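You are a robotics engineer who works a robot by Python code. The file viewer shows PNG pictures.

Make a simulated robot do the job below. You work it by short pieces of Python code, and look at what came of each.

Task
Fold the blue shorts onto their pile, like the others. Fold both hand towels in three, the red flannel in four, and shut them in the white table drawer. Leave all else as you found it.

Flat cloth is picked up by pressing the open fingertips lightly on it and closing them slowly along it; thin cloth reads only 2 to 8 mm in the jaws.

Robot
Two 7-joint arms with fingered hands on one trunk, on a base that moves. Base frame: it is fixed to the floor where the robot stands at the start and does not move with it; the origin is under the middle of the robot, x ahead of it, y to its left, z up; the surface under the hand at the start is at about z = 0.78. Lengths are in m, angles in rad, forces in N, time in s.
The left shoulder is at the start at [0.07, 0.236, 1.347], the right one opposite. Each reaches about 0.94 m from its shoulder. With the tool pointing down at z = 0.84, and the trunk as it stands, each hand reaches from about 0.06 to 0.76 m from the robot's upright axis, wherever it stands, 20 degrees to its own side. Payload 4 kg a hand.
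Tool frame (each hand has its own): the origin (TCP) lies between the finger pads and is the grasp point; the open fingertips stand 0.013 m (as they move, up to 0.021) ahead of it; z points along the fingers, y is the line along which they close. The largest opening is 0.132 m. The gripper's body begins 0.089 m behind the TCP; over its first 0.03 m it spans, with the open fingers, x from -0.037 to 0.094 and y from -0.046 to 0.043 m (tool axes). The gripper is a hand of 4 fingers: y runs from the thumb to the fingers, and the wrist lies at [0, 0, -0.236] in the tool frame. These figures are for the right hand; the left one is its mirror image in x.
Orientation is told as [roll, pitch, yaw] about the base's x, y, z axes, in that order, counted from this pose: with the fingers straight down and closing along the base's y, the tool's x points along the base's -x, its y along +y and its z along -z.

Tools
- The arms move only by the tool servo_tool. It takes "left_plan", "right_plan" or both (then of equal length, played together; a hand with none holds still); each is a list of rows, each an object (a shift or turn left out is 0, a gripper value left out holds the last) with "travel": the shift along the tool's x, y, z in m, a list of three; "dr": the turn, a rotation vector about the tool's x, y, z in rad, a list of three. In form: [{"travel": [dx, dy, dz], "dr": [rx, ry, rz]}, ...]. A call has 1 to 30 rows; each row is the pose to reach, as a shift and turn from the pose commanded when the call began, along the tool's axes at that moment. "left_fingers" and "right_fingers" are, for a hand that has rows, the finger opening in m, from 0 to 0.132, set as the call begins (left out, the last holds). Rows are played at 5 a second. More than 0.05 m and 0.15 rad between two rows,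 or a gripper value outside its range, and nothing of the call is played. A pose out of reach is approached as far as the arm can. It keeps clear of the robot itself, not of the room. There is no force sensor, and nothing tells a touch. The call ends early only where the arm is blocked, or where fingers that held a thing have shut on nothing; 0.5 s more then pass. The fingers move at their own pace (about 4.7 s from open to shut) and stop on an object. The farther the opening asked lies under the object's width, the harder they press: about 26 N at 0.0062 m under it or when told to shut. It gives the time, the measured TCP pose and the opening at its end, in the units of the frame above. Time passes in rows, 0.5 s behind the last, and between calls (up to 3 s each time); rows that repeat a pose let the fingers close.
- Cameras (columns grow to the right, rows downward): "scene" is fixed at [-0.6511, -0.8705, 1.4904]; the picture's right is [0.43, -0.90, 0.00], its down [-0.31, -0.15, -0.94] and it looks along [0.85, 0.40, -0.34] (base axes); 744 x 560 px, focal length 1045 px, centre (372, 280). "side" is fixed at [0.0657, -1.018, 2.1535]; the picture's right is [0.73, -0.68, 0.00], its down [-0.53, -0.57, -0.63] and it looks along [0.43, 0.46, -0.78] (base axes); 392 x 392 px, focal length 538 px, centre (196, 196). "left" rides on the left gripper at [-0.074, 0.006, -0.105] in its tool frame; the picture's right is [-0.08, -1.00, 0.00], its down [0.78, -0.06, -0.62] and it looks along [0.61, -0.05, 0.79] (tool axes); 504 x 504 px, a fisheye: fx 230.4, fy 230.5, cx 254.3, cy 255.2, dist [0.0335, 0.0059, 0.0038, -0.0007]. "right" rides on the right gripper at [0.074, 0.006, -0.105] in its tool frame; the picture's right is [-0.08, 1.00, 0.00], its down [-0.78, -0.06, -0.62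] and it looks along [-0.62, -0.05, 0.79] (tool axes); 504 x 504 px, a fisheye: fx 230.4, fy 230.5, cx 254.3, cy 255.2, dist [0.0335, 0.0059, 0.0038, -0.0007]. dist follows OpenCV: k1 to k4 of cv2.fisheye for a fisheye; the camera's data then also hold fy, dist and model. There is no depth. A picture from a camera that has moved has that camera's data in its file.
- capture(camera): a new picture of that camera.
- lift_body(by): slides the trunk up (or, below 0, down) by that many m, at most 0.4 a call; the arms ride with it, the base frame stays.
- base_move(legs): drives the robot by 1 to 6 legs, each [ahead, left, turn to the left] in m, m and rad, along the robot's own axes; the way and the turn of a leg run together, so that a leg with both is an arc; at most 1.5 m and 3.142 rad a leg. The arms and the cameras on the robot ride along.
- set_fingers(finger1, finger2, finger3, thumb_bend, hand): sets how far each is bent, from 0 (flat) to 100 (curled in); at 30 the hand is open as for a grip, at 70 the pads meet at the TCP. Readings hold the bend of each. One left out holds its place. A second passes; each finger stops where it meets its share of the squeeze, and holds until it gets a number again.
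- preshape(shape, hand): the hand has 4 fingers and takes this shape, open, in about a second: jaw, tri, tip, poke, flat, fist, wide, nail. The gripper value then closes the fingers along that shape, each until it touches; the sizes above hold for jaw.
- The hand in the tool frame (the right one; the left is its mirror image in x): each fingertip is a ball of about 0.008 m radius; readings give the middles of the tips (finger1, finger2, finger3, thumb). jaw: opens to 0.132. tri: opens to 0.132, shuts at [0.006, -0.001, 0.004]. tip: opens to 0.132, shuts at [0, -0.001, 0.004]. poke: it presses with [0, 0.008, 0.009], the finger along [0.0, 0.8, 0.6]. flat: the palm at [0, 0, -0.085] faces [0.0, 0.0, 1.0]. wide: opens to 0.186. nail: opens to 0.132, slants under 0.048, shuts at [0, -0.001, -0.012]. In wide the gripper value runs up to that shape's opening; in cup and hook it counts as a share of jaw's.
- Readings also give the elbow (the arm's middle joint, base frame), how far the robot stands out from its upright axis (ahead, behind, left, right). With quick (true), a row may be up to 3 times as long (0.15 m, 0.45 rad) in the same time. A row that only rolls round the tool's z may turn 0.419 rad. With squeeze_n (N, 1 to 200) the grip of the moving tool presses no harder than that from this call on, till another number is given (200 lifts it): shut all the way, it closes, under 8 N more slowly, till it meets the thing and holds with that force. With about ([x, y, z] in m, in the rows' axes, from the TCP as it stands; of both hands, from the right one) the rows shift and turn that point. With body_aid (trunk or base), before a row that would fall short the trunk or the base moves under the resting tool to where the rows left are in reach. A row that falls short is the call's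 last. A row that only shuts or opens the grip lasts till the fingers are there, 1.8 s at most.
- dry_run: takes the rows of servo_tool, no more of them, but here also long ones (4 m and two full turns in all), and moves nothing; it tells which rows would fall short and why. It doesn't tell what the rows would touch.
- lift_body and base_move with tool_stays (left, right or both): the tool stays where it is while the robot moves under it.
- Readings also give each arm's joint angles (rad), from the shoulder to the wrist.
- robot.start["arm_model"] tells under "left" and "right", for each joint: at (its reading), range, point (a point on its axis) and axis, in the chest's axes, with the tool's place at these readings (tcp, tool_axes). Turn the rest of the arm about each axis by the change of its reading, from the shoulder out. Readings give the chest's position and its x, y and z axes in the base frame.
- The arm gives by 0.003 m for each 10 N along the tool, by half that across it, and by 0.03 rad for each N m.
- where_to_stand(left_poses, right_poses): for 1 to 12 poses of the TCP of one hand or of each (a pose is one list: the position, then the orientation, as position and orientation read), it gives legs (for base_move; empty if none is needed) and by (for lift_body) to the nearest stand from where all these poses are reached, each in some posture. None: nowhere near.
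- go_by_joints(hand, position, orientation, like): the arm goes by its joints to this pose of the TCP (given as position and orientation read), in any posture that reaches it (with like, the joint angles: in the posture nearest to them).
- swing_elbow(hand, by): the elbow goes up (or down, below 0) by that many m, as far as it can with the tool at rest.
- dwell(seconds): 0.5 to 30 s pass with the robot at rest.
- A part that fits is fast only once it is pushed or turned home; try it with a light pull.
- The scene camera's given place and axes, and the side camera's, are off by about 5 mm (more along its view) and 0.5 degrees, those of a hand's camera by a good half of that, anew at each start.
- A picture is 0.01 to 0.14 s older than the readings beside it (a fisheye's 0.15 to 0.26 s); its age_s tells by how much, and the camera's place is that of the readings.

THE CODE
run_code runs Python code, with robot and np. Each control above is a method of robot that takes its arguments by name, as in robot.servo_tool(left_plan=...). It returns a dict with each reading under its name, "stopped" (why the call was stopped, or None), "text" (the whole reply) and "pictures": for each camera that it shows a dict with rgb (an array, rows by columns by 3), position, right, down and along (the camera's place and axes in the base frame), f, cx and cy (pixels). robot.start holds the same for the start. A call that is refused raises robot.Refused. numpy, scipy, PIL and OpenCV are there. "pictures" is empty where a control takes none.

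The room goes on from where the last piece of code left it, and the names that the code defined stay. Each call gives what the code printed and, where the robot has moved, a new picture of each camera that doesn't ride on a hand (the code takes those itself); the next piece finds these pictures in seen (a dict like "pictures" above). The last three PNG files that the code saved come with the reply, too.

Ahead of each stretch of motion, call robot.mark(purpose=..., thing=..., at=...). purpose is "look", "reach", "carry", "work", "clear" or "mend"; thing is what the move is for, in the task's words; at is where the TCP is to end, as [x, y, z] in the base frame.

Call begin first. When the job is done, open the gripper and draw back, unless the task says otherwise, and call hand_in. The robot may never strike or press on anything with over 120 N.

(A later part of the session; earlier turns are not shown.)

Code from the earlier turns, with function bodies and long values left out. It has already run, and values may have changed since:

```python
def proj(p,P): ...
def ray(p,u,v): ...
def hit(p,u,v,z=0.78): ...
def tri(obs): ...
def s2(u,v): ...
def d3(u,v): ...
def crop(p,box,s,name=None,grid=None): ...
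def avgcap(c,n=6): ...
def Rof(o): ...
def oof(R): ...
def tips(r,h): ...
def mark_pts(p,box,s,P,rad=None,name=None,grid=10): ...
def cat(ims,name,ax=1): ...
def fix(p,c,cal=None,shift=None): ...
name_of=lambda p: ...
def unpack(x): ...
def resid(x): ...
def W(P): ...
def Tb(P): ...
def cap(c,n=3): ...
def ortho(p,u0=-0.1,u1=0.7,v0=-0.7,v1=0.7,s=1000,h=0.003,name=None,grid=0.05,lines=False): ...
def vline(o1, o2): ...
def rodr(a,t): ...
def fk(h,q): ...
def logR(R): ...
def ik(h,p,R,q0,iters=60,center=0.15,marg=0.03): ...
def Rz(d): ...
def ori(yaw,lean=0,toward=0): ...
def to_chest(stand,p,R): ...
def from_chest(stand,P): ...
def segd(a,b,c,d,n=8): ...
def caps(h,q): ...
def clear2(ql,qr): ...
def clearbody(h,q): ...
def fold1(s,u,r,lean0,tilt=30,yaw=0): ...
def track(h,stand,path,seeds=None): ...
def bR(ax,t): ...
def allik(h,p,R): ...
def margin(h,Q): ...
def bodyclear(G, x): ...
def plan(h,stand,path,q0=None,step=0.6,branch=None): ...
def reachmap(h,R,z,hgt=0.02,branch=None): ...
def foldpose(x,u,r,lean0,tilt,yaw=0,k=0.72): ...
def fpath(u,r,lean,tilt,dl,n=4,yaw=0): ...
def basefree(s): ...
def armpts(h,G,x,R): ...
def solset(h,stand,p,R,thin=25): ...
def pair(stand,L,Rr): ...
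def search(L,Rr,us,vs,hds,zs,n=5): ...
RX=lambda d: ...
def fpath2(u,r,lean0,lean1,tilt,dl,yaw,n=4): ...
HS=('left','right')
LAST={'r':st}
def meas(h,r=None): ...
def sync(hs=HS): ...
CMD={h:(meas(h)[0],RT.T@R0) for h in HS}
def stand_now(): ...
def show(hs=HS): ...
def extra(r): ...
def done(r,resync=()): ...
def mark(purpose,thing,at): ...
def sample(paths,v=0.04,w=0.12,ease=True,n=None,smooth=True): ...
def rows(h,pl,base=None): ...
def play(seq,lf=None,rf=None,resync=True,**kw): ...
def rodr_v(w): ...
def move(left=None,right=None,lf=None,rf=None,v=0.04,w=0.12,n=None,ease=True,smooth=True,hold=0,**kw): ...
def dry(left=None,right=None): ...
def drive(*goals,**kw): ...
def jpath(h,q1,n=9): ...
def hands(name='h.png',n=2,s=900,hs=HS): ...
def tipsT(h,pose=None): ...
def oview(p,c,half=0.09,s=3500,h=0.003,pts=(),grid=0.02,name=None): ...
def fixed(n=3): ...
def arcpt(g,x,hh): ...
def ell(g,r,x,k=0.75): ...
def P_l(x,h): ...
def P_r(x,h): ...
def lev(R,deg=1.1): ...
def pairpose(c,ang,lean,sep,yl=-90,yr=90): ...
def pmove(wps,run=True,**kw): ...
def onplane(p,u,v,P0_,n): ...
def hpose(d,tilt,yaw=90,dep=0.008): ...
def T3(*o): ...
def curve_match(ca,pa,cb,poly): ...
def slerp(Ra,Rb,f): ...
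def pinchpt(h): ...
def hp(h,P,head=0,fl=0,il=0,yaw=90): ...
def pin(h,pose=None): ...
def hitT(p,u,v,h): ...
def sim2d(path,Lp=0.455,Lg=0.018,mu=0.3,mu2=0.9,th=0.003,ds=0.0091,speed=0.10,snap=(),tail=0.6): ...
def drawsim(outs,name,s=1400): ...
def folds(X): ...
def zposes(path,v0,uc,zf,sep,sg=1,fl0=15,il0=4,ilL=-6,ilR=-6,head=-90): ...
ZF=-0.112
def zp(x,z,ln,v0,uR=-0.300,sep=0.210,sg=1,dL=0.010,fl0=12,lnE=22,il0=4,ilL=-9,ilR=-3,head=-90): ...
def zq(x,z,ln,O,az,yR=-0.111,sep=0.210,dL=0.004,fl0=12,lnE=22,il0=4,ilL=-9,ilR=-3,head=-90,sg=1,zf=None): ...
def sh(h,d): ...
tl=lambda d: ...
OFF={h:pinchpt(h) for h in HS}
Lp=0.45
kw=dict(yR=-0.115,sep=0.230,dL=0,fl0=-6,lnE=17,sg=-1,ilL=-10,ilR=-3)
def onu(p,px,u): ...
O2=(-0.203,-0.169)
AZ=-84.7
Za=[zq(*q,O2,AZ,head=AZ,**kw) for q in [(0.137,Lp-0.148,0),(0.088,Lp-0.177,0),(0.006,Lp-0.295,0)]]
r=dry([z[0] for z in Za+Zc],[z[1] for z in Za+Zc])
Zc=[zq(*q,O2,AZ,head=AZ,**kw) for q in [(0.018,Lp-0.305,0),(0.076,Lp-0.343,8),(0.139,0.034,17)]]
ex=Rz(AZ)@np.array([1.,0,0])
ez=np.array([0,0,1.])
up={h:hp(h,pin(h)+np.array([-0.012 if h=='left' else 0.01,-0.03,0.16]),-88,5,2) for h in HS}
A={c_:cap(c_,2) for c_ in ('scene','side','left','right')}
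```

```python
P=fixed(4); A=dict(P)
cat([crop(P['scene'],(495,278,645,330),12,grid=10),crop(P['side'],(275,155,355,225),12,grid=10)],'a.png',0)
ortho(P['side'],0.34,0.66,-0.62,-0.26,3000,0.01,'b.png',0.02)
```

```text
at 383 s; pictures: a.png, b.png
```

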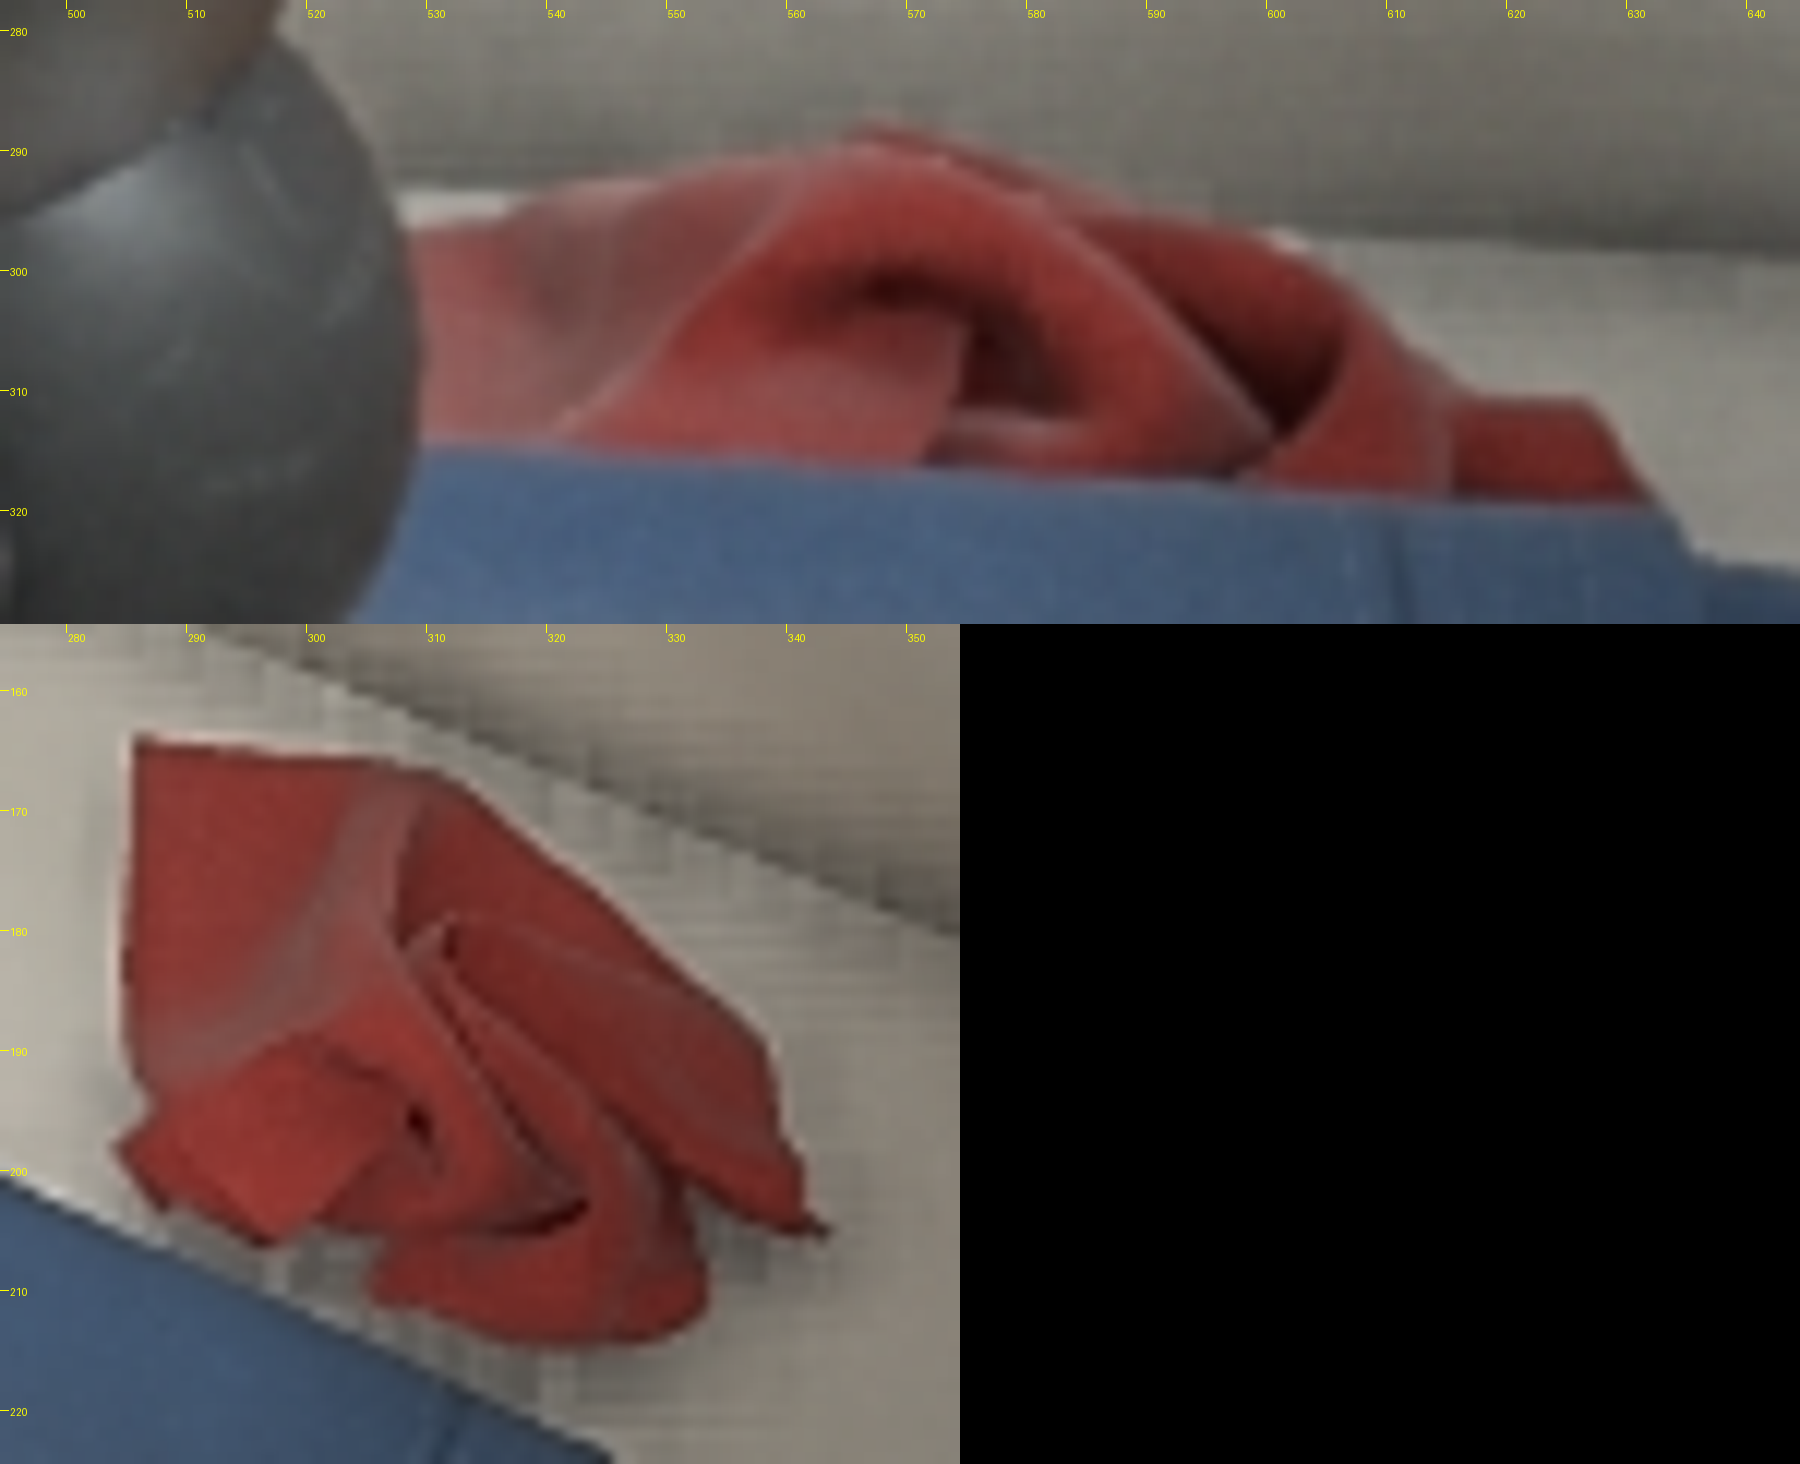

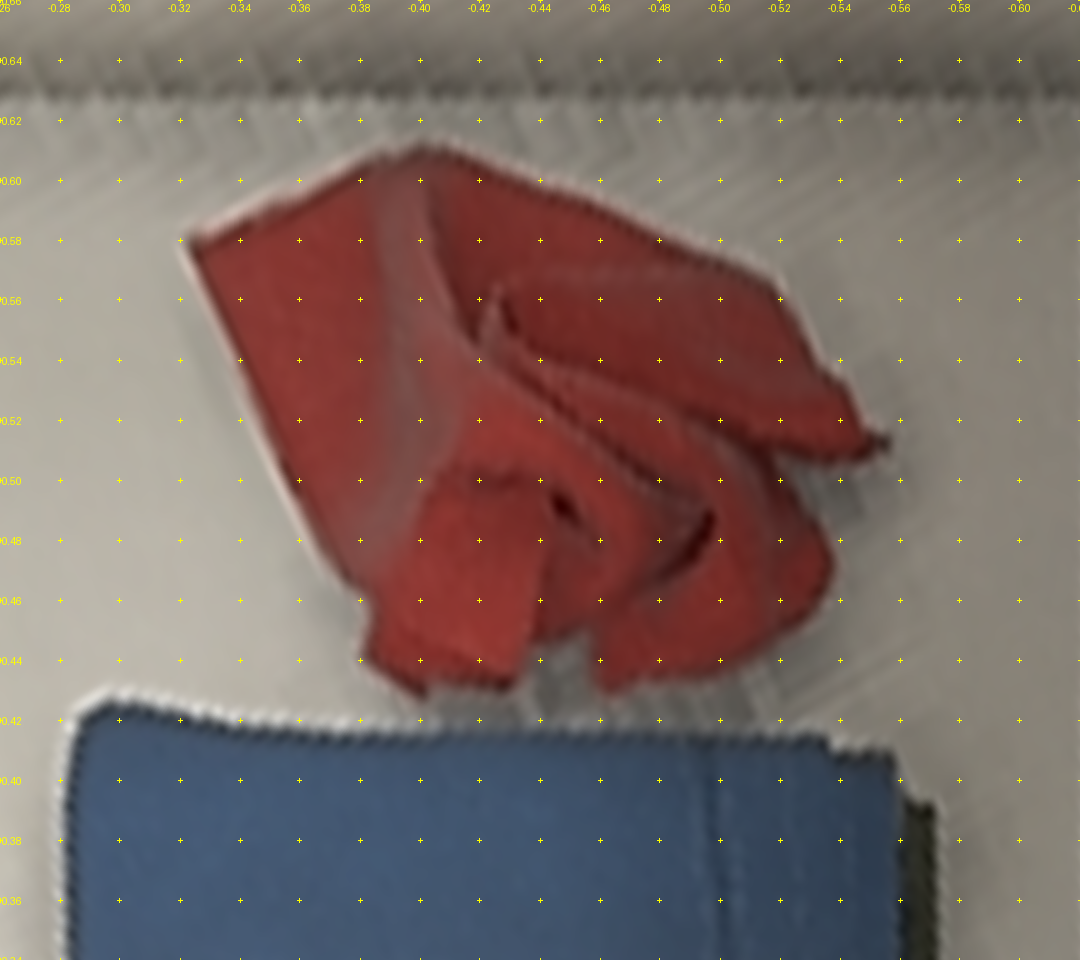

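```python
print('tip',T3(('scene',566,288),('side',311,179)),'ridge',T3(('scene',567,292),('side',305,183)))
for st_ in ((-0.11,0.09,0,1.35),(-0.09,0.08,-8,1.35),(-0.08,0.07,-15,1.35)):
    for R_ in (ori(90,30,-30),ori(45,35,-30),ori(135,35,-30),ori(60,20,-30)):
        s=solset('right',st_,np.array([0.535,-0.42,0.04]),R_,thin=200)
        if s is None: print(st_,None); continue
        Q,m,Pp,rr=s; k=Q[:,5]>-1.2
        print(st_,R_[:,1].round(1),'best margin',m.max().round(2),Q[m.argmax()].round(1))
```

```text
tip (array([ 0.517, -0.434,  0.059]), array([0.001, 0.001])) ridge (array([ 0.484, -0.43 ,  0.066]), array([0.0057, 0.0057]))
(-0.11, 0.09, 0, 1.35) [-0.9 -0.1 -0.4] best margin 0.5 [ 0.4  0.6 -0.1  1.2 -0.6 -0.9 -2.5]
(-0.11, 0.09, 0, 1.35) [-0.6  0.6 -0.6] best margin 0.5 [ 0.3  0.3  0.2  1.3 -0.1 -1.  -2.5]
(-0.11, 0.09, 0, 1.35) [-0.7 -0.7 -0.1] best margin 0.5 [ 0.8  1.  -1.2  1.2 -0.5 -0.6 -2.5]
(-0.11, 0.09, 0, 1.35) [-0.8  0.5 -0.3] best margin 0.5 [ 0.5  0.4  0.2  1.  -0.5 -1.2 -2.5]
(-0.09, 0.08, -8, 1.35) [-0.9 -0.1 -0.4] best margin 0.5 [ 0.5  0.5 -0.3  1.1 -0.6 -0.9 -2.5]
(-0.09, 0.08, -8, 1.35) [-0.6  0.6 -0.6] best margin 0.5 [ 0.3  0.2  0.   1.2 -0.  -1.  -2.5]
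(-0.09, 0.08, -8, 1.35) [-0.7 -0.7 -0.1] best margin 0.5 [ 0.9  0.8 -1.3  1.2 -0.6 -0.6 -2.5]
(-0.09, 0.08, -8, 1.35) [-0.8  0.5 -0.3] best margin 0.5 [ 0.5  0.3  0.1  1.  -0.4 -1.2 -2.5]
(-0.08, 0.07, -15, 1.35) [-0.9 -0.1 -0.4] best margin 0.5 [ 0.6  0.4 -0.5  1.1 -0.5 -0.9 -2.5]
(-0.08, 0.07, -15, 1.35) [-0.6  0.6 -0.6] best margin 0.5 [ 0.4  0.2 -0.1  1.2 -0.  -1.  -2.5]
(-0.08, 0.07, -15, 1.35) [-0.7 -0.7 -0.1] best margin 0.5 [ 1.   0.6 -1.4  1.1 -0.6 -0.6 -2.5]
(-0.08, 0.07, -15, 1.35) [-0.8  0.5 -0.3] best margin 0.5 [ 0.6  0.2 -0.1  0.9 -0.4 -1.2 -2.5]
at 383 s; pictures: none, as the robot has not moved
```

```python
mark('reach','red flannel',(0.52,-0.43,0.06))
done(robot.lift_body(by=0.087),HS)
drive((-0.10,0.085,-7))
show()
RR=ori(95,28,-40); pre=(np.array([0.517,-0.425,0.055])-0.12*RR[:,2],RR)
r=dry(right=[(np.array([0.43,-0.22,0.18]),slerp(CMD['right'][1],RR,0.5)),pre,(np.array([0.517,-0.425,0.04]),RR)])
st_=tuple(stand_now()); q0=np.array(LAST['r']['right_joint angles'])
print(plan('right',st_,[CMD['right'],(np.array([0.43,-0.22,0.18]),slerp(CMD['right'][1],RR,0.5)),pre],q0=q0,step=0.7))
A={c_:cap(c_,2) for c_ in ('left','right')}
cat([crop(A['left'],(0,0,504,504),2,grid=50).resize((940,940)),crop(A['right'],(0,0,504,504),2,grid=50).resize((940,940))],'a.png')
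```

```text
left p [0.4264 0.1326 0.1783] err [0. 0. 0.] aerr 0.0 w 0.0288 q [ 1.7   0.48 -2.01  1.82 -1.13 -0.05 -0.22] elb [0.34 0.4  0.6 ]
right p [ 0.4216 -0.0763  0.1783] err [0. 0. 0.] aerr 0.0 w 0.0281 q [ 1.69  0.38 -1.99  1.7  -1.13 -0.01 -0.31] elb [ 0.25 -0.31  0.6 ]
stand [-0.103  0.08  -7.619  1.351] t 388.5
NOTE: every row is in reach | right fingertips at the last pose, as now bent (base frame): [[1.083, -0.459, 0.816], [1.077, -0.439, 0.807], [1.07, -0.418, 0.8], [1.115, -0.42, 0.825]]
(0.37447446174917487, array([[ 1.7622,  0.3398, -2.1143,  1.6847, -1.0214,  0.0502, -0.2797],
       [ 1.7751,  0.5939, -2.1551,  1.7822, -1.0916, -0.2007, -0.5433],
       [ 1.6117,  0.8596, -2.0457,  1.5841, -0.9807, -0.4469, -1.1   ]]))
at 388 s; pictures: scene, side, a.png
```

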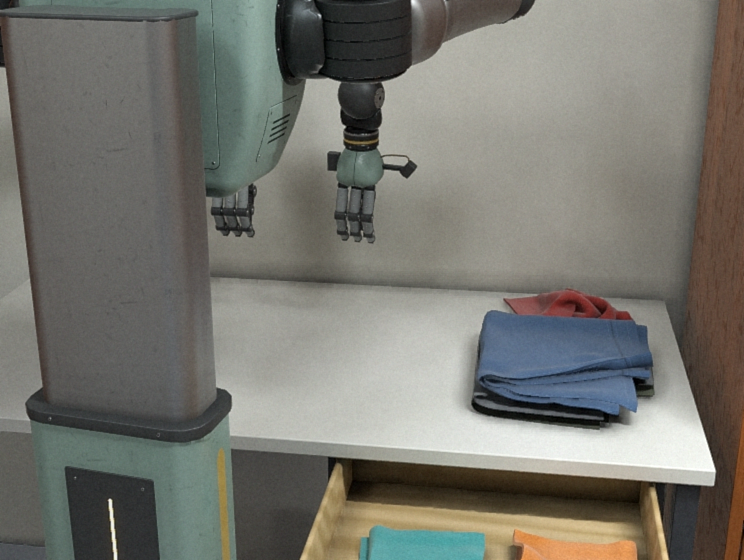

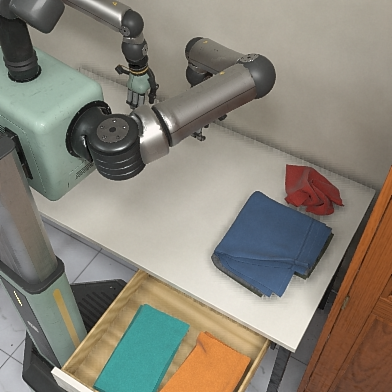

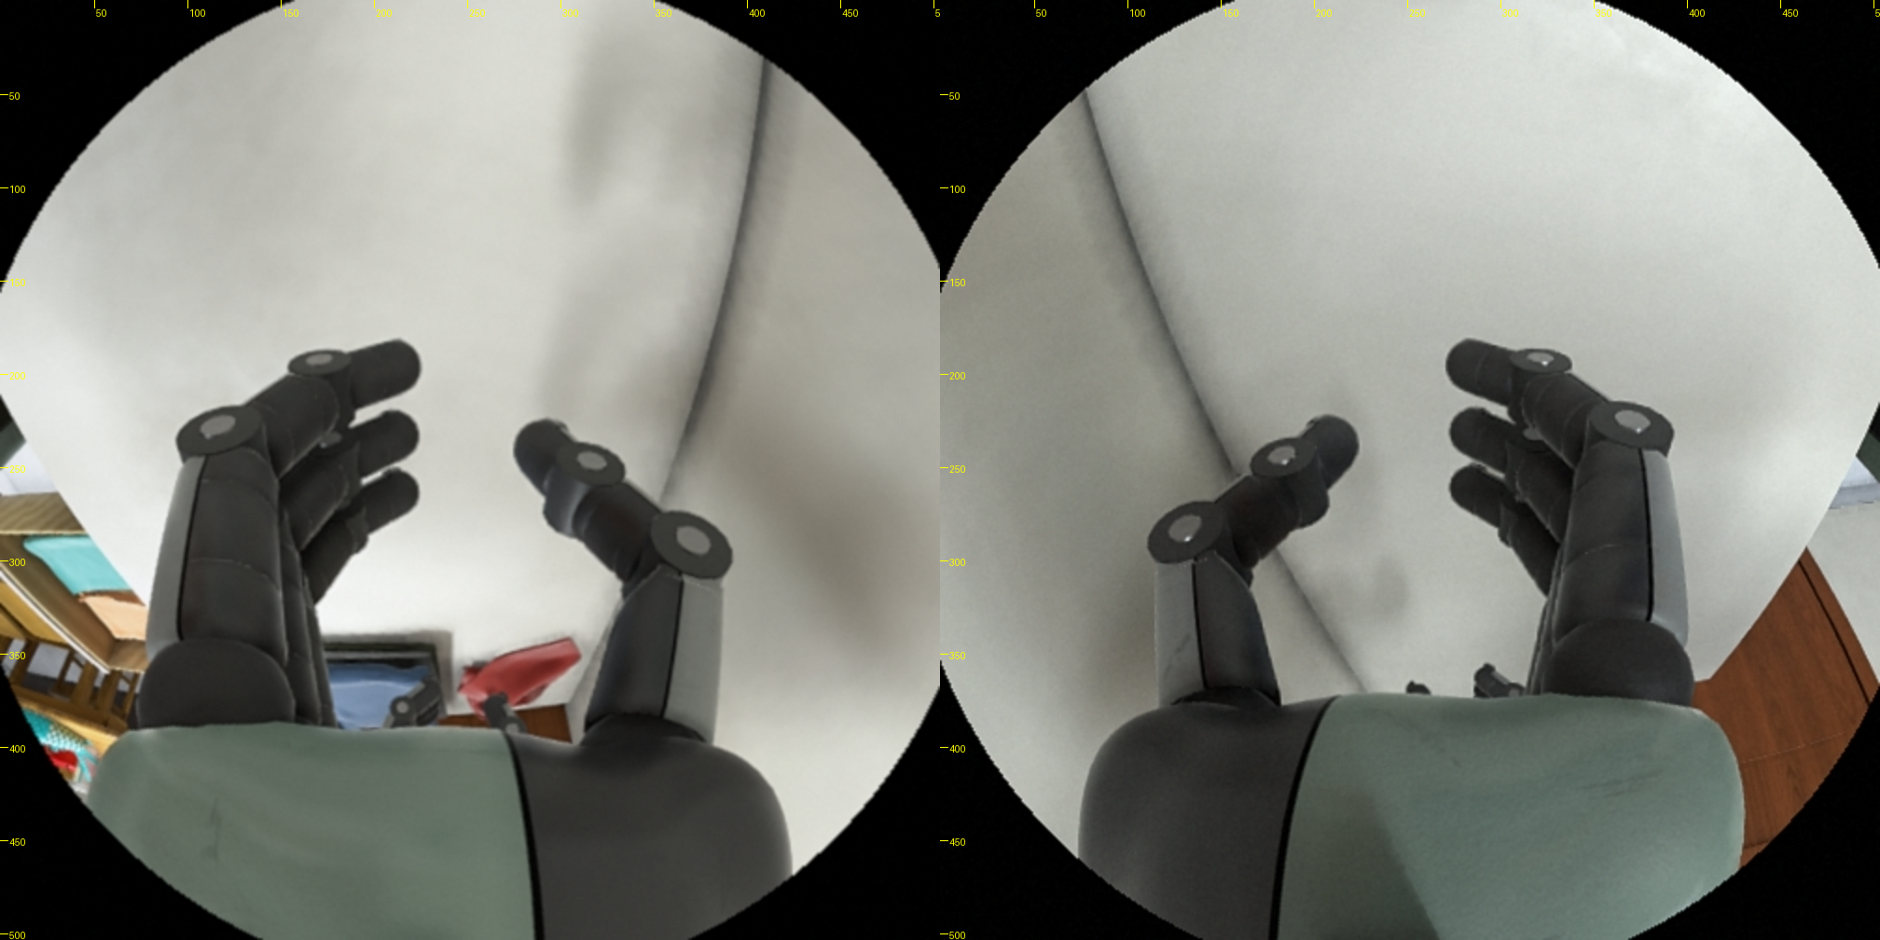

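```python
wl=(np.array([0.36,0.20,0.20]),ori(85,55,-85))
move(left=[((CMD['left'][0]+wl[0])/2,slerp(CMD['left'][1],wl[1],0.5)),wl],right=[(np.array([0.43,-0.22,0.18]),slerp(CMD['right'][1],RR,0.5)),pre],v=0.035)
show()
A={c_:cap(c_,3) for c_ in ('scene','side','left','right')}
cat([crop(A['right'],(0,0,504,504),2,grid=50).resize((940,940)),crop(A['left'],(150,100,350,300),4,grid=20)],'a.png')
```

```text
NOTE: left joints allow a turn about the tool's z of: [2.094, -3.84] | right joints allow a turn about the tool's z of: [4.363, -2.094]
left p [0.3604 0.2008 0.199 ] err [ 0.0001  0.0002 -0.0003] aerr 0.004 w 0.0288 q [ 1.41  1.32 -2.02  2.04 -0.31  0.35 -0.86] elb [0.15 0.62 0.54]
right p [ 0.4746 -0.3885  0.1609] err [ 0.0002  0.0001 -0.    ] aerr 0.003 w 0.0281 q [ 1.68  0.84 -2.15  1.61 -0.95 -0.42 -1.05] elb [ 0.15 -0.43  0.58]
stand [-0.103  0.08  -7.619  1.351] t 391.4
at 391 s; pictures: scene, side, a.png
```

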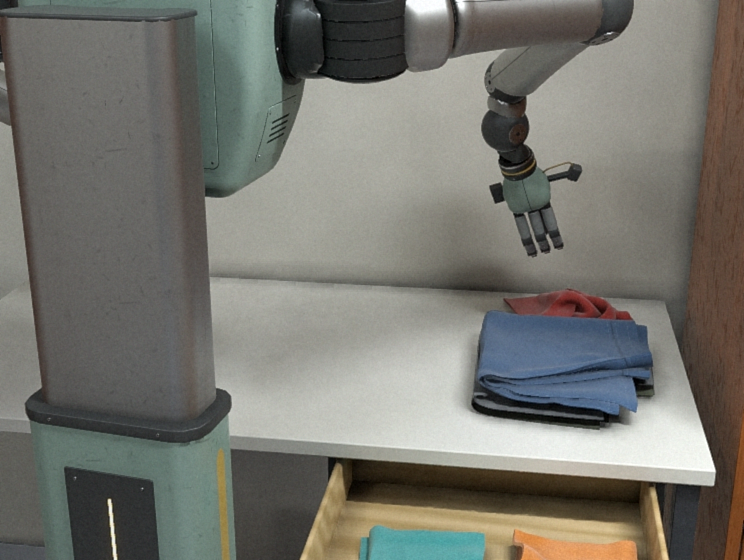

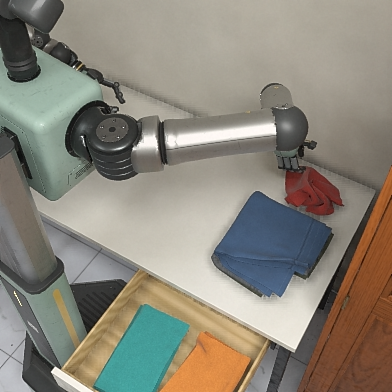

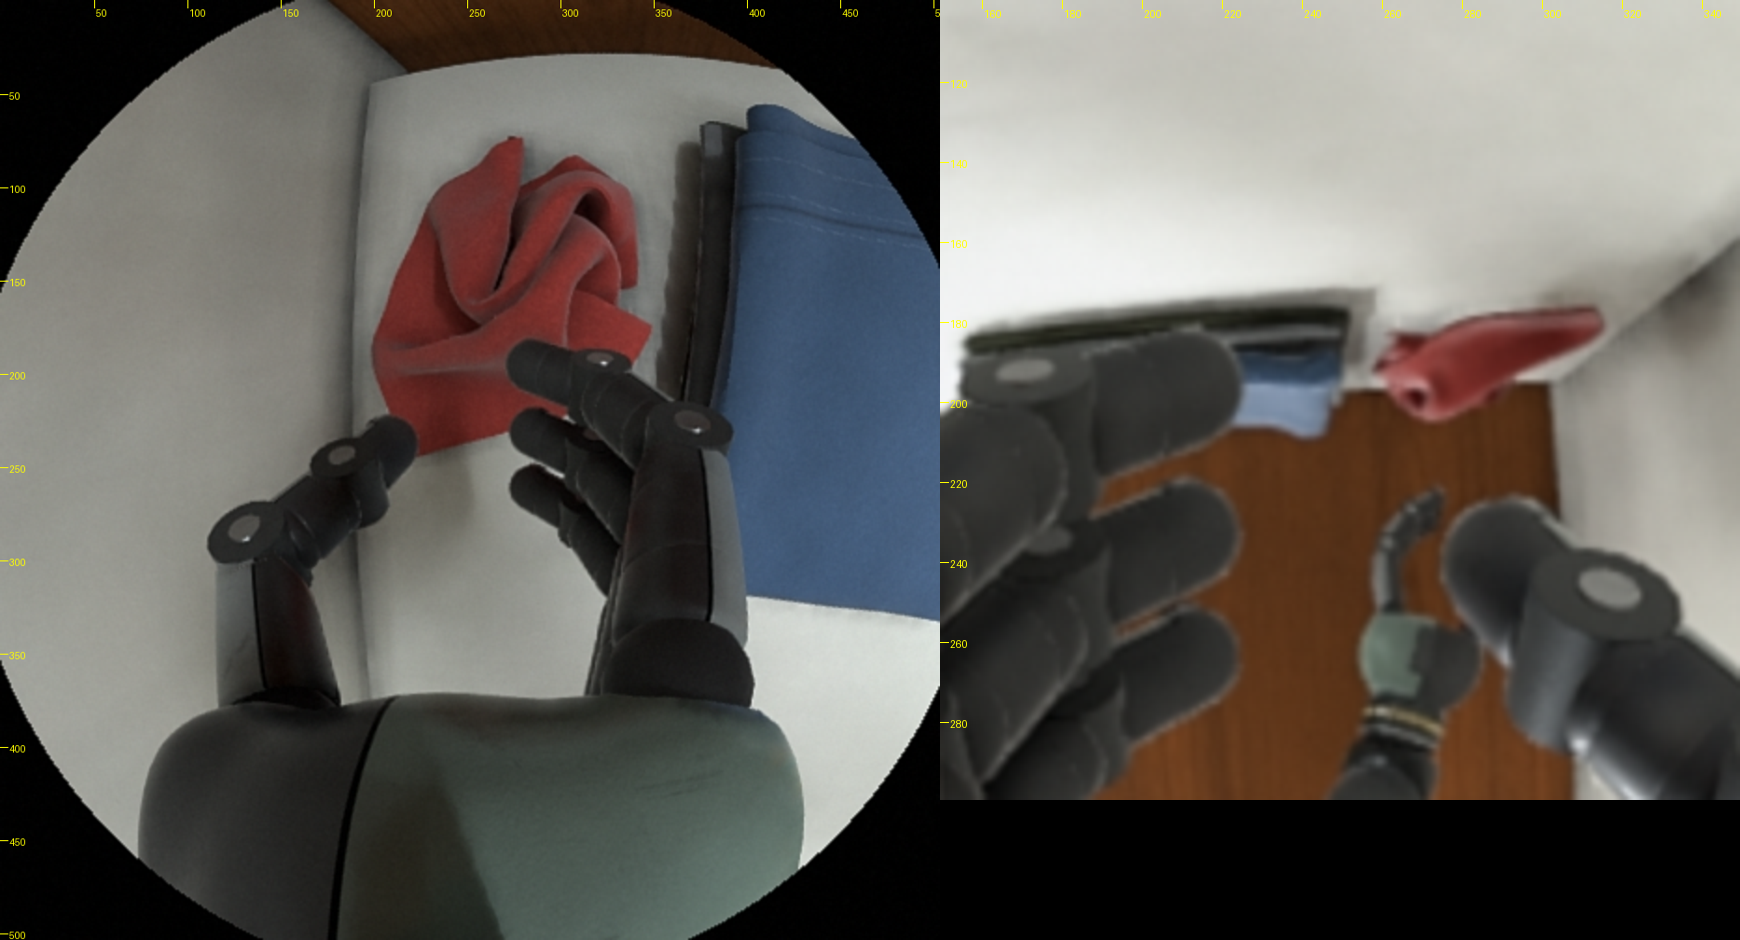

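```python
im=crop(A['right'],(190,60,385,250),6,grid=10)
from PIL import ImageEnhance
im=ImageEnhance.Brightness(im).enhance(1.5)
cat([im,crop(A['side'],(275,160,350,220),9,grid=10)],'a.png')
print('c near',T3(('right',348,174),('side',297,206)))
print('c near2',T3(('right',341,152),('side',306,211)))
print('c far right',T3(('right',278,73),('side',343,205)))
print('tip',T3(('right',254,160),('scene',566,288)))
print('ridge',T3(('right',272,182),('scene',566,291)))
print('c near root',T3(('right',307,155),('scene',575,304)))
```

```text
c near (array([ 0.42 , -0.434,  0.026]), array([0.0007, 0.0007]))
c near2 (array([ 0.431, -0.461,  0.007]), array([0.0017, 0.0017]))
c far right (array([ 0.511, -0.554,  0.01 ]), array([0.0018, 0.0018]))
tip (array([ 0.512, -0.436,  0.061]), array([0.0018, 0.0018]))
ridge (array([ 0.491, -0.426,  0.064]), array([0.0081, 0.0081]))
c near root (array([ 0.462, -0.449,  0.05 ]), array([0.0012, 0.0012]))
at 391 s; pictures: a.png
```

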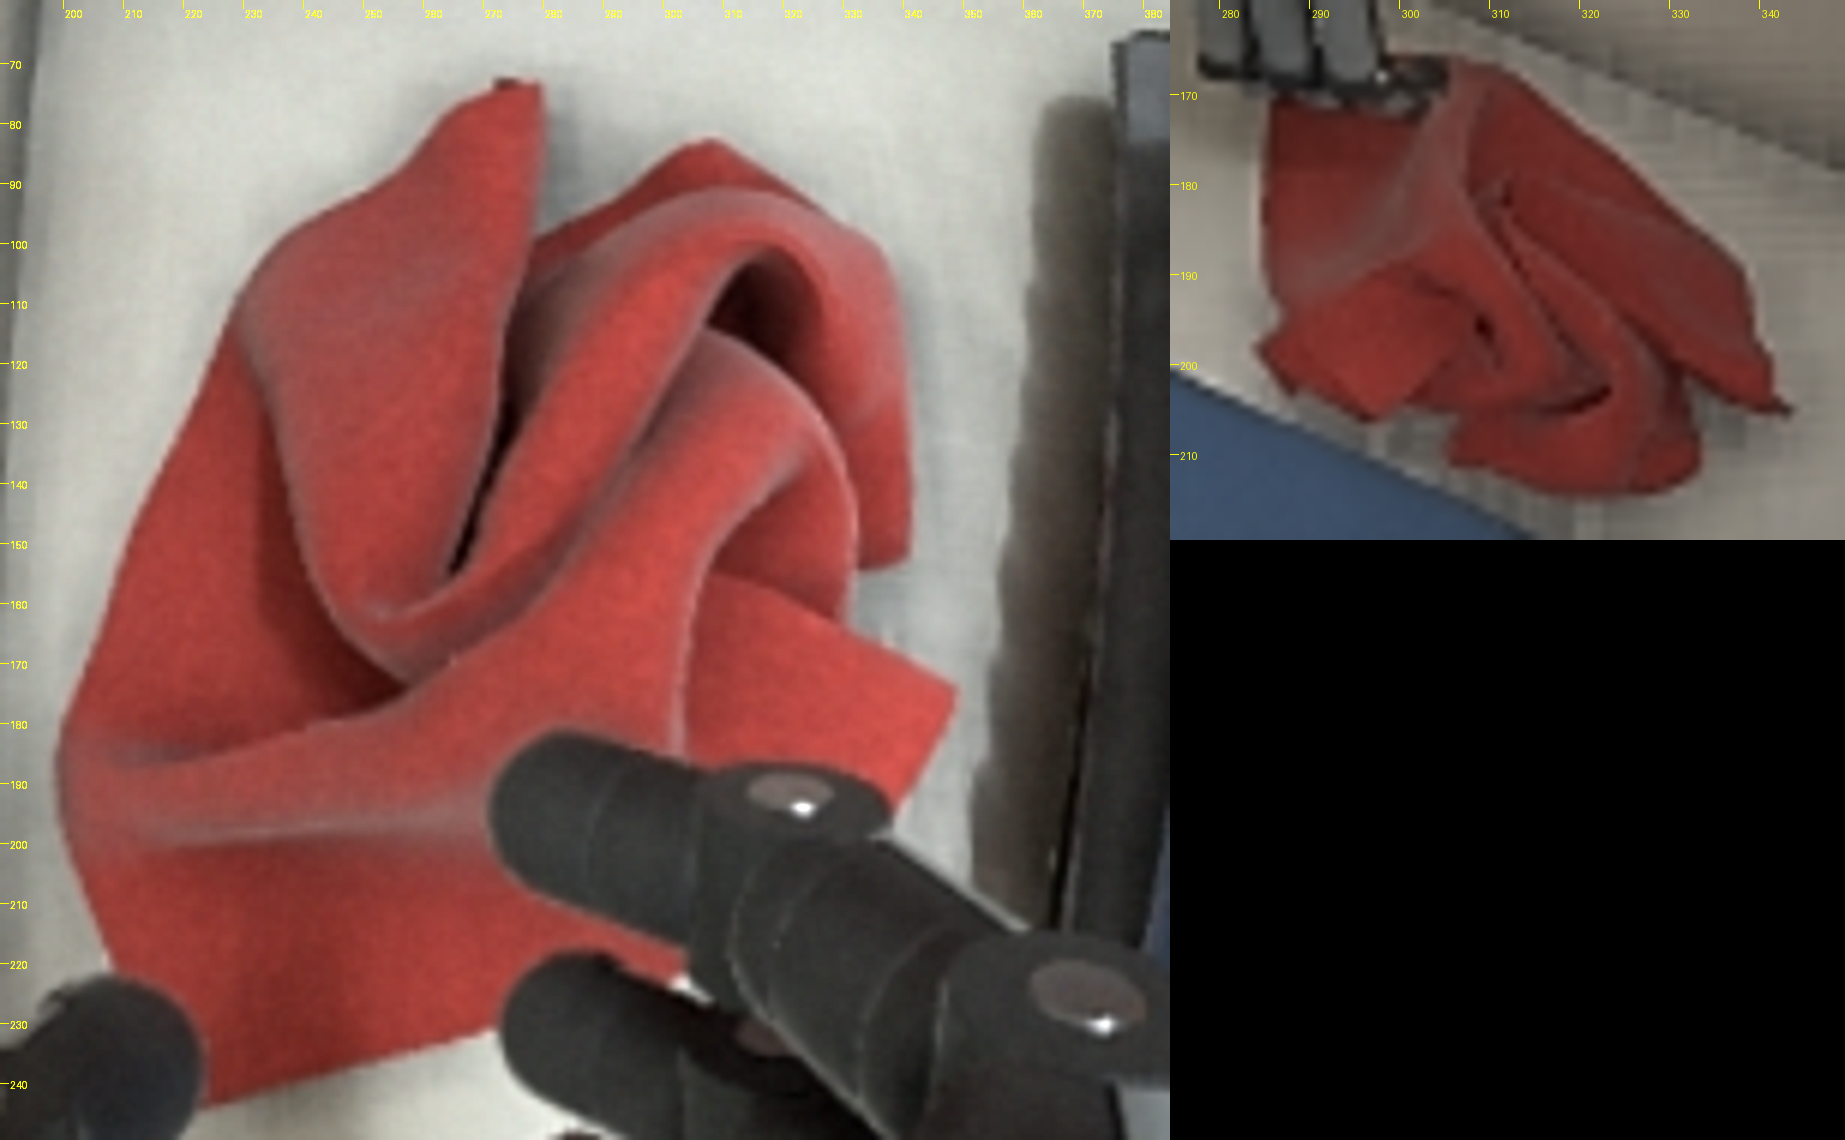

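```python
print(curve_match('right',[(205,190),(225,191),(245,188),(265,184)],'scene',[(530,297),(538,293.5),(550,291.5),(562,289.5),(570,290)]))
RG=ori(2,16,-10); TG=np.array([0.562,-0.403,0.028])
PR=[(np.array([0.535,-0.398,0.115]),slerp(RR,RG,0.8)),(TG-0.04*RG[:,2],RG),(TG,RG)]
r=dry(right=PR)
assert 'every row is in reach' in (r if isinstance(r,str) else r['text'])
print(plan('right',tuple(stand_now()),[CMD['right'],(np.array([0.5,-0.39,0.14]),slerp(RR,RG,0.4))]+PR,q0=np.array(LAST['r']['right_joint angles']),step=0.8))
```

```text
[[ 0.594 -0.4    0.02   0.   ]
 [ 0.557 -0.402  0.035  0.   ]
 [ 0.526 -0.408  0.048  0.   ]
 [ 0.5   -0.415  0.059  0.   ]]
NOTE: every row is in reach | right fingertips at the last pose, as now bent (base frame): [[1.104, -0.381, 0.796], [1.125, -0.374, 0.801], [1.146, -0.367, 0.807], [1.138, -0.418, 0.807]]
(0.36048000361674526, array([[ 1.6096,  0.8574, -2.0429,  1.5808, -0.9831, -0.4467, -1.1   ],
       [ 1.4133,  0.7945, -1.7497,  1.309 , -1.0801, -0.3512, -0.6483],
       [ 1.2261,  0.6852, -1.4089,  0.9413, -1.1056, -0.3011, -0.334 ],
       [ 0.9482,  0.5116, -0.6745,  0.6253, -1.0256, -0.6523, -0.603 ],
       [ 0.7797,  0.3055, -0.0225,  0.5779, -0.5353, -1.0275, -1.4   ]]))
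at 391 s; pictures: scene, side
```

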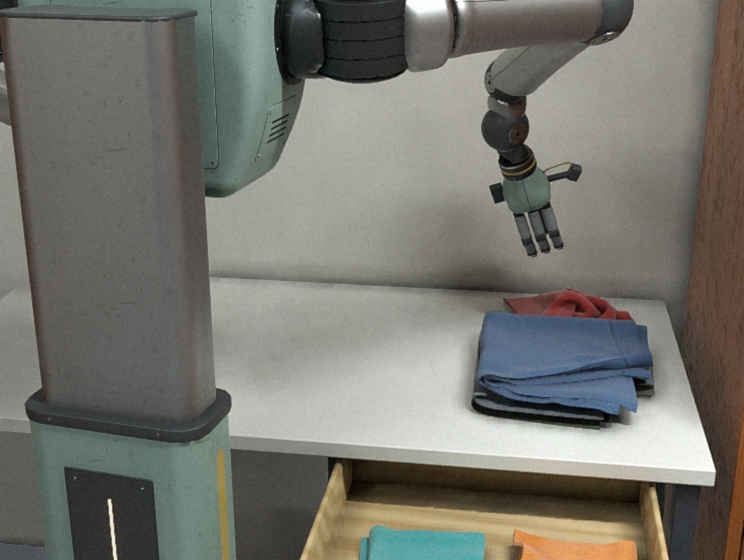

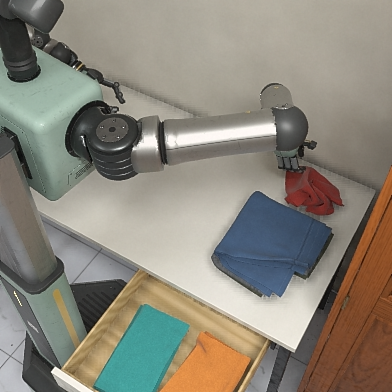

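```python
RG=ori(2,20,-15); TG=np.array([0.553,-0.403,0.028])
PR=[(np.array([0.525,-0.396,0.115]),slerp(RR,RG,0.85)),(TG-0.04*RG[:,2],RG),(TG,RG)]
move(right=PR,rf=0.04,v=0.02,w=0.13)
show(['right'])
B0=cap('right',1)
move(right=[(TG,RG)],n=1,rf=0.0,hold=5,squeeze_n=12,resync=False)
show(['right']); print(np.round(LAST['r']['right_fingertips'],4))
B1=cap('right',1)
cat([ImageEnhance.Brightness(crop(B0,(120,90,360,330),4,grid=20)).enhance(1.4),ImageEnhance.Brightness(crop(B1,(130,90,360,330),4,grid=20)).enhance(1.4)],'a.png')
```

```text
NOTE: right joints allow a turn about the tool's z of: [6.283, -3.665]
right p [ 0.5534 -0.4024  0.0279] err [ 0.0001  0.0002 -0.    ] aerr 0.003 w 0.0391 q [ 1.21  0.58 -1.77  0.76 -0.75 -0.05  0.06] elb [ 0.2  -0.36  0.46]
stand [-0.103  0.08  -7.619  1.351] t 395.2
NOTE: right joints allow a turn about the tool's z of: [6.283, -3.665]
right p [ 0.5534 -0.4033  0.0283] err [ 0.0004 -0.0003  0.0003] aerr 0.004 w 0.0 q [ 1.21  0.58 -1.77  0.76 -0.75 -0.05  0.06] elb [ 0.2  -0.36  0.46]
stand [-0.103  0.08  -7.619  1.351] t 396.9
[[ 0.0232  0.0071  0.0051]
 [-0.0005  0.0089  0.007 ]
 [-0.0236  0.0026  0.0059]
 [-0.0006 -0.013   0.0044]]
at 397 s; pictures: scene, side, a.png
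```

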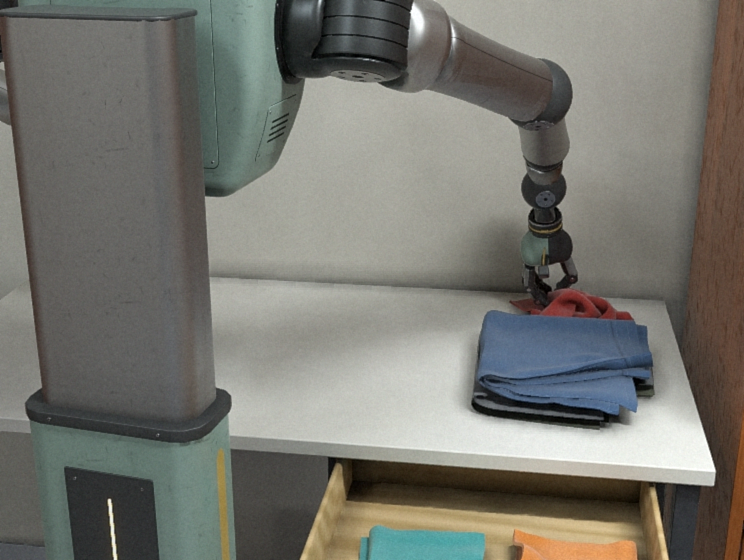

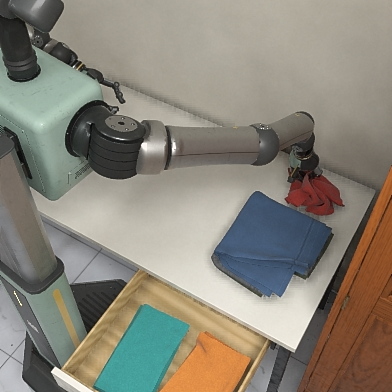

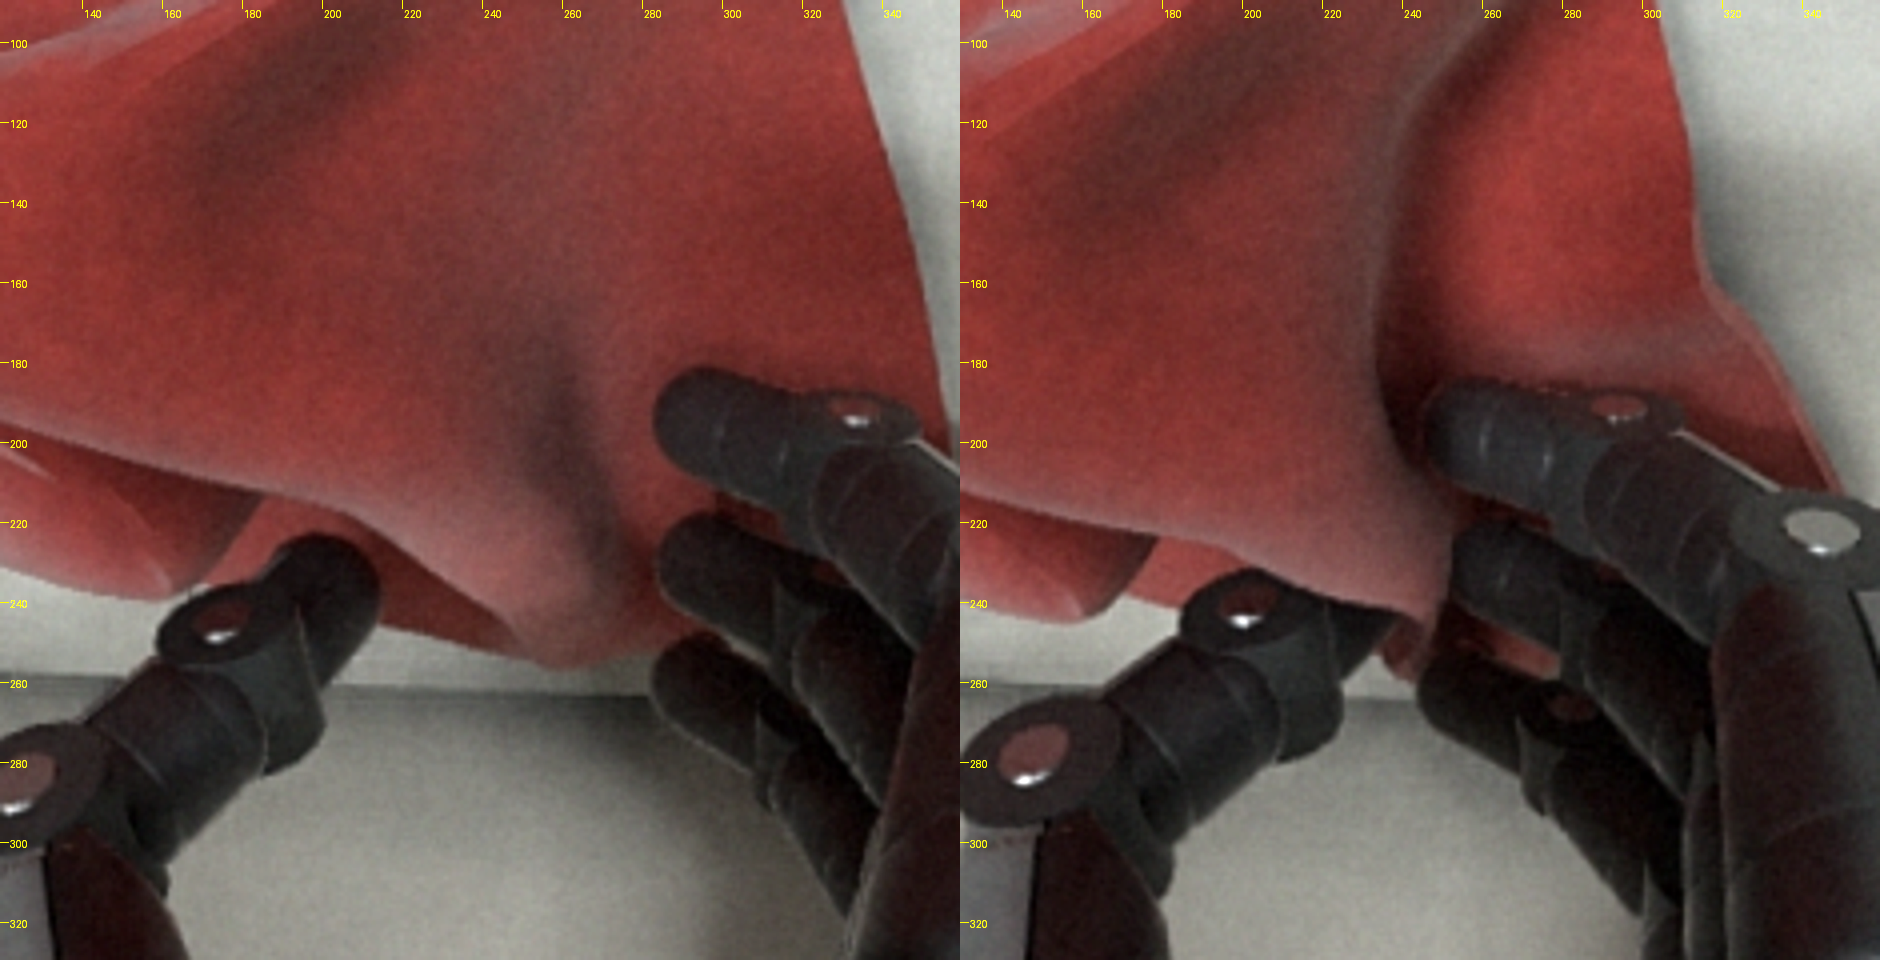

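```python
import time
show()
A={c:cap(c) for c in ['scene','side','right','left']}
cat([crop(A['scene'],(0,0,744,560),1),crop(A['side'],(0,0,392,392),1)],'a.png')
cat([crop(A['right'],(0,0,504,504),1),crop(A['left'],(0,0,504,504),1)],'b.png')
print(OFF, LAST['r']['right_bend'], LAST['r']['left_bend'])
```

```text
left p [0.3605 0.2007 0.1995] err [0.0003 0.0001 0.0002] aerr 0.004 w 0.0288 q [ 1.41  1.32 -2.02  2.04 -0.31  0.35 -0.86] elb [0.15 0.62 0.54]
right p [ 0.5534 -0.4033  0.0283] err [ 0.0004 -0.0003  0.0003] aerr 0.004 w 0.0 q [ 1.21  0.58 -1.77  0.76 -0.75 -0.05  0.06] elb [ 0.2  -0.36  0.46]
stand [-0.103  0.08  -7.619  1.351] t 396.9
{'left': array([-0.    , -0.002 ,  0.0034]), 'right': array([ 0.0001, -0.0014,  0.0033])} [70.0, 68.0, 72.0, 69.0] [62.0, 61.0, 61.0, 61.0]
at 398 s; pictures: a.png, b.png
```

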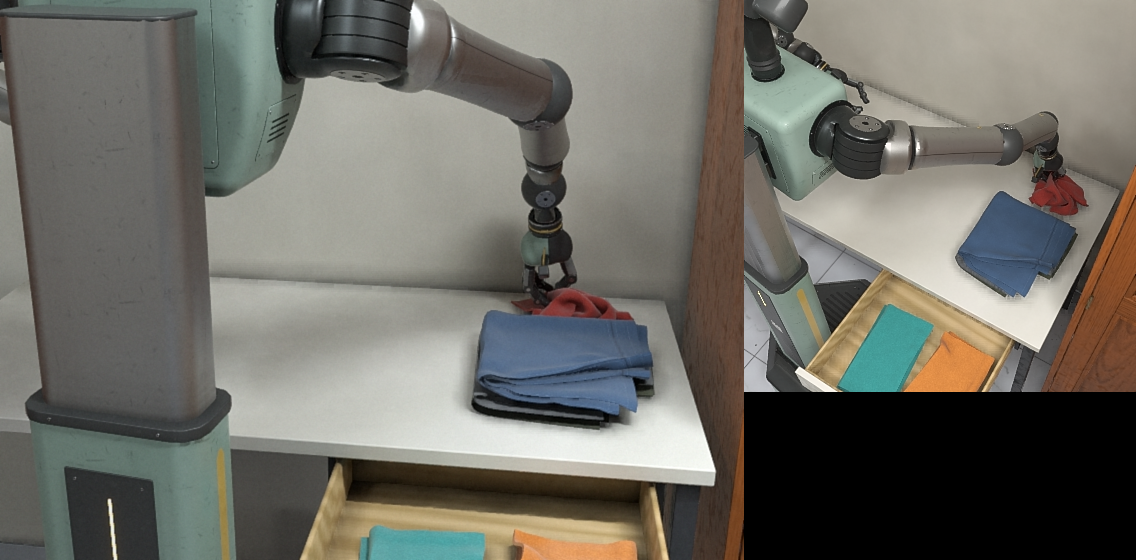

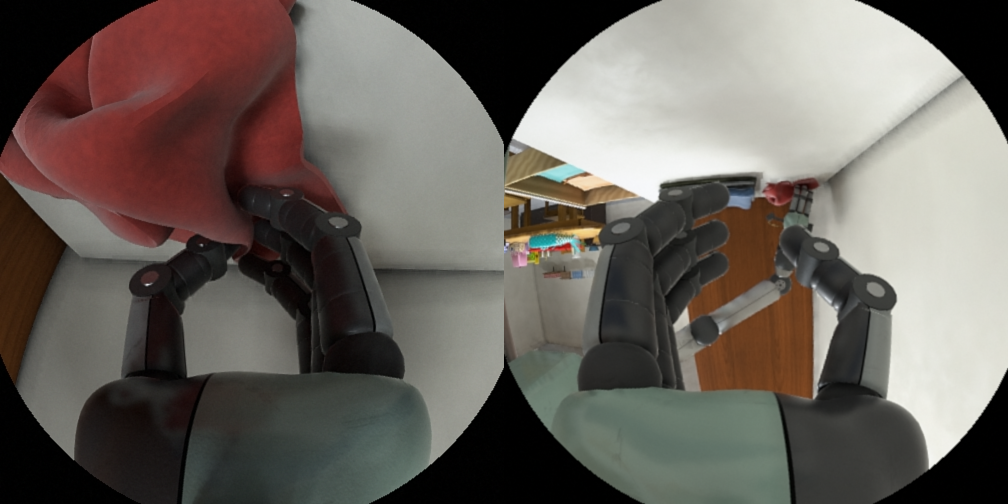

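```python
R1=ori(2,20,-15)
wp=[((0.548,-0.42,0.12),ori(2,25,-15)),((0.535,-0.42,0.25),ori(5,35,-10)),((0.50,-0.38,0.37),ori(10,45,0)),((0.43,-0.22,0.41),ori(30,50,20)),((0.38,-0.03,0.41),ori(50,50,45))]
r=dry(right=wp); print(r if isinstance(r,str) else r['text'])
```

```text
NOTE: every row is in reach | right fingertips at the last pose, as now bent (base frame): [[0.841, -0.1, 1.169], [0.841, -0.081, 1.184], [0.856, -0.075, 1.204], [0.86, -0.093, 1.188]]
every row is in reach
right fingertips at the last pose, as now bent (base frame): [[0.841, -0.1, 1.169], [0.841, -0.081, 1.184], [0.856, -0.075, 1.204], [0.86, -0.093, 1.188]]
at 398 s; pictures: scene, side
```

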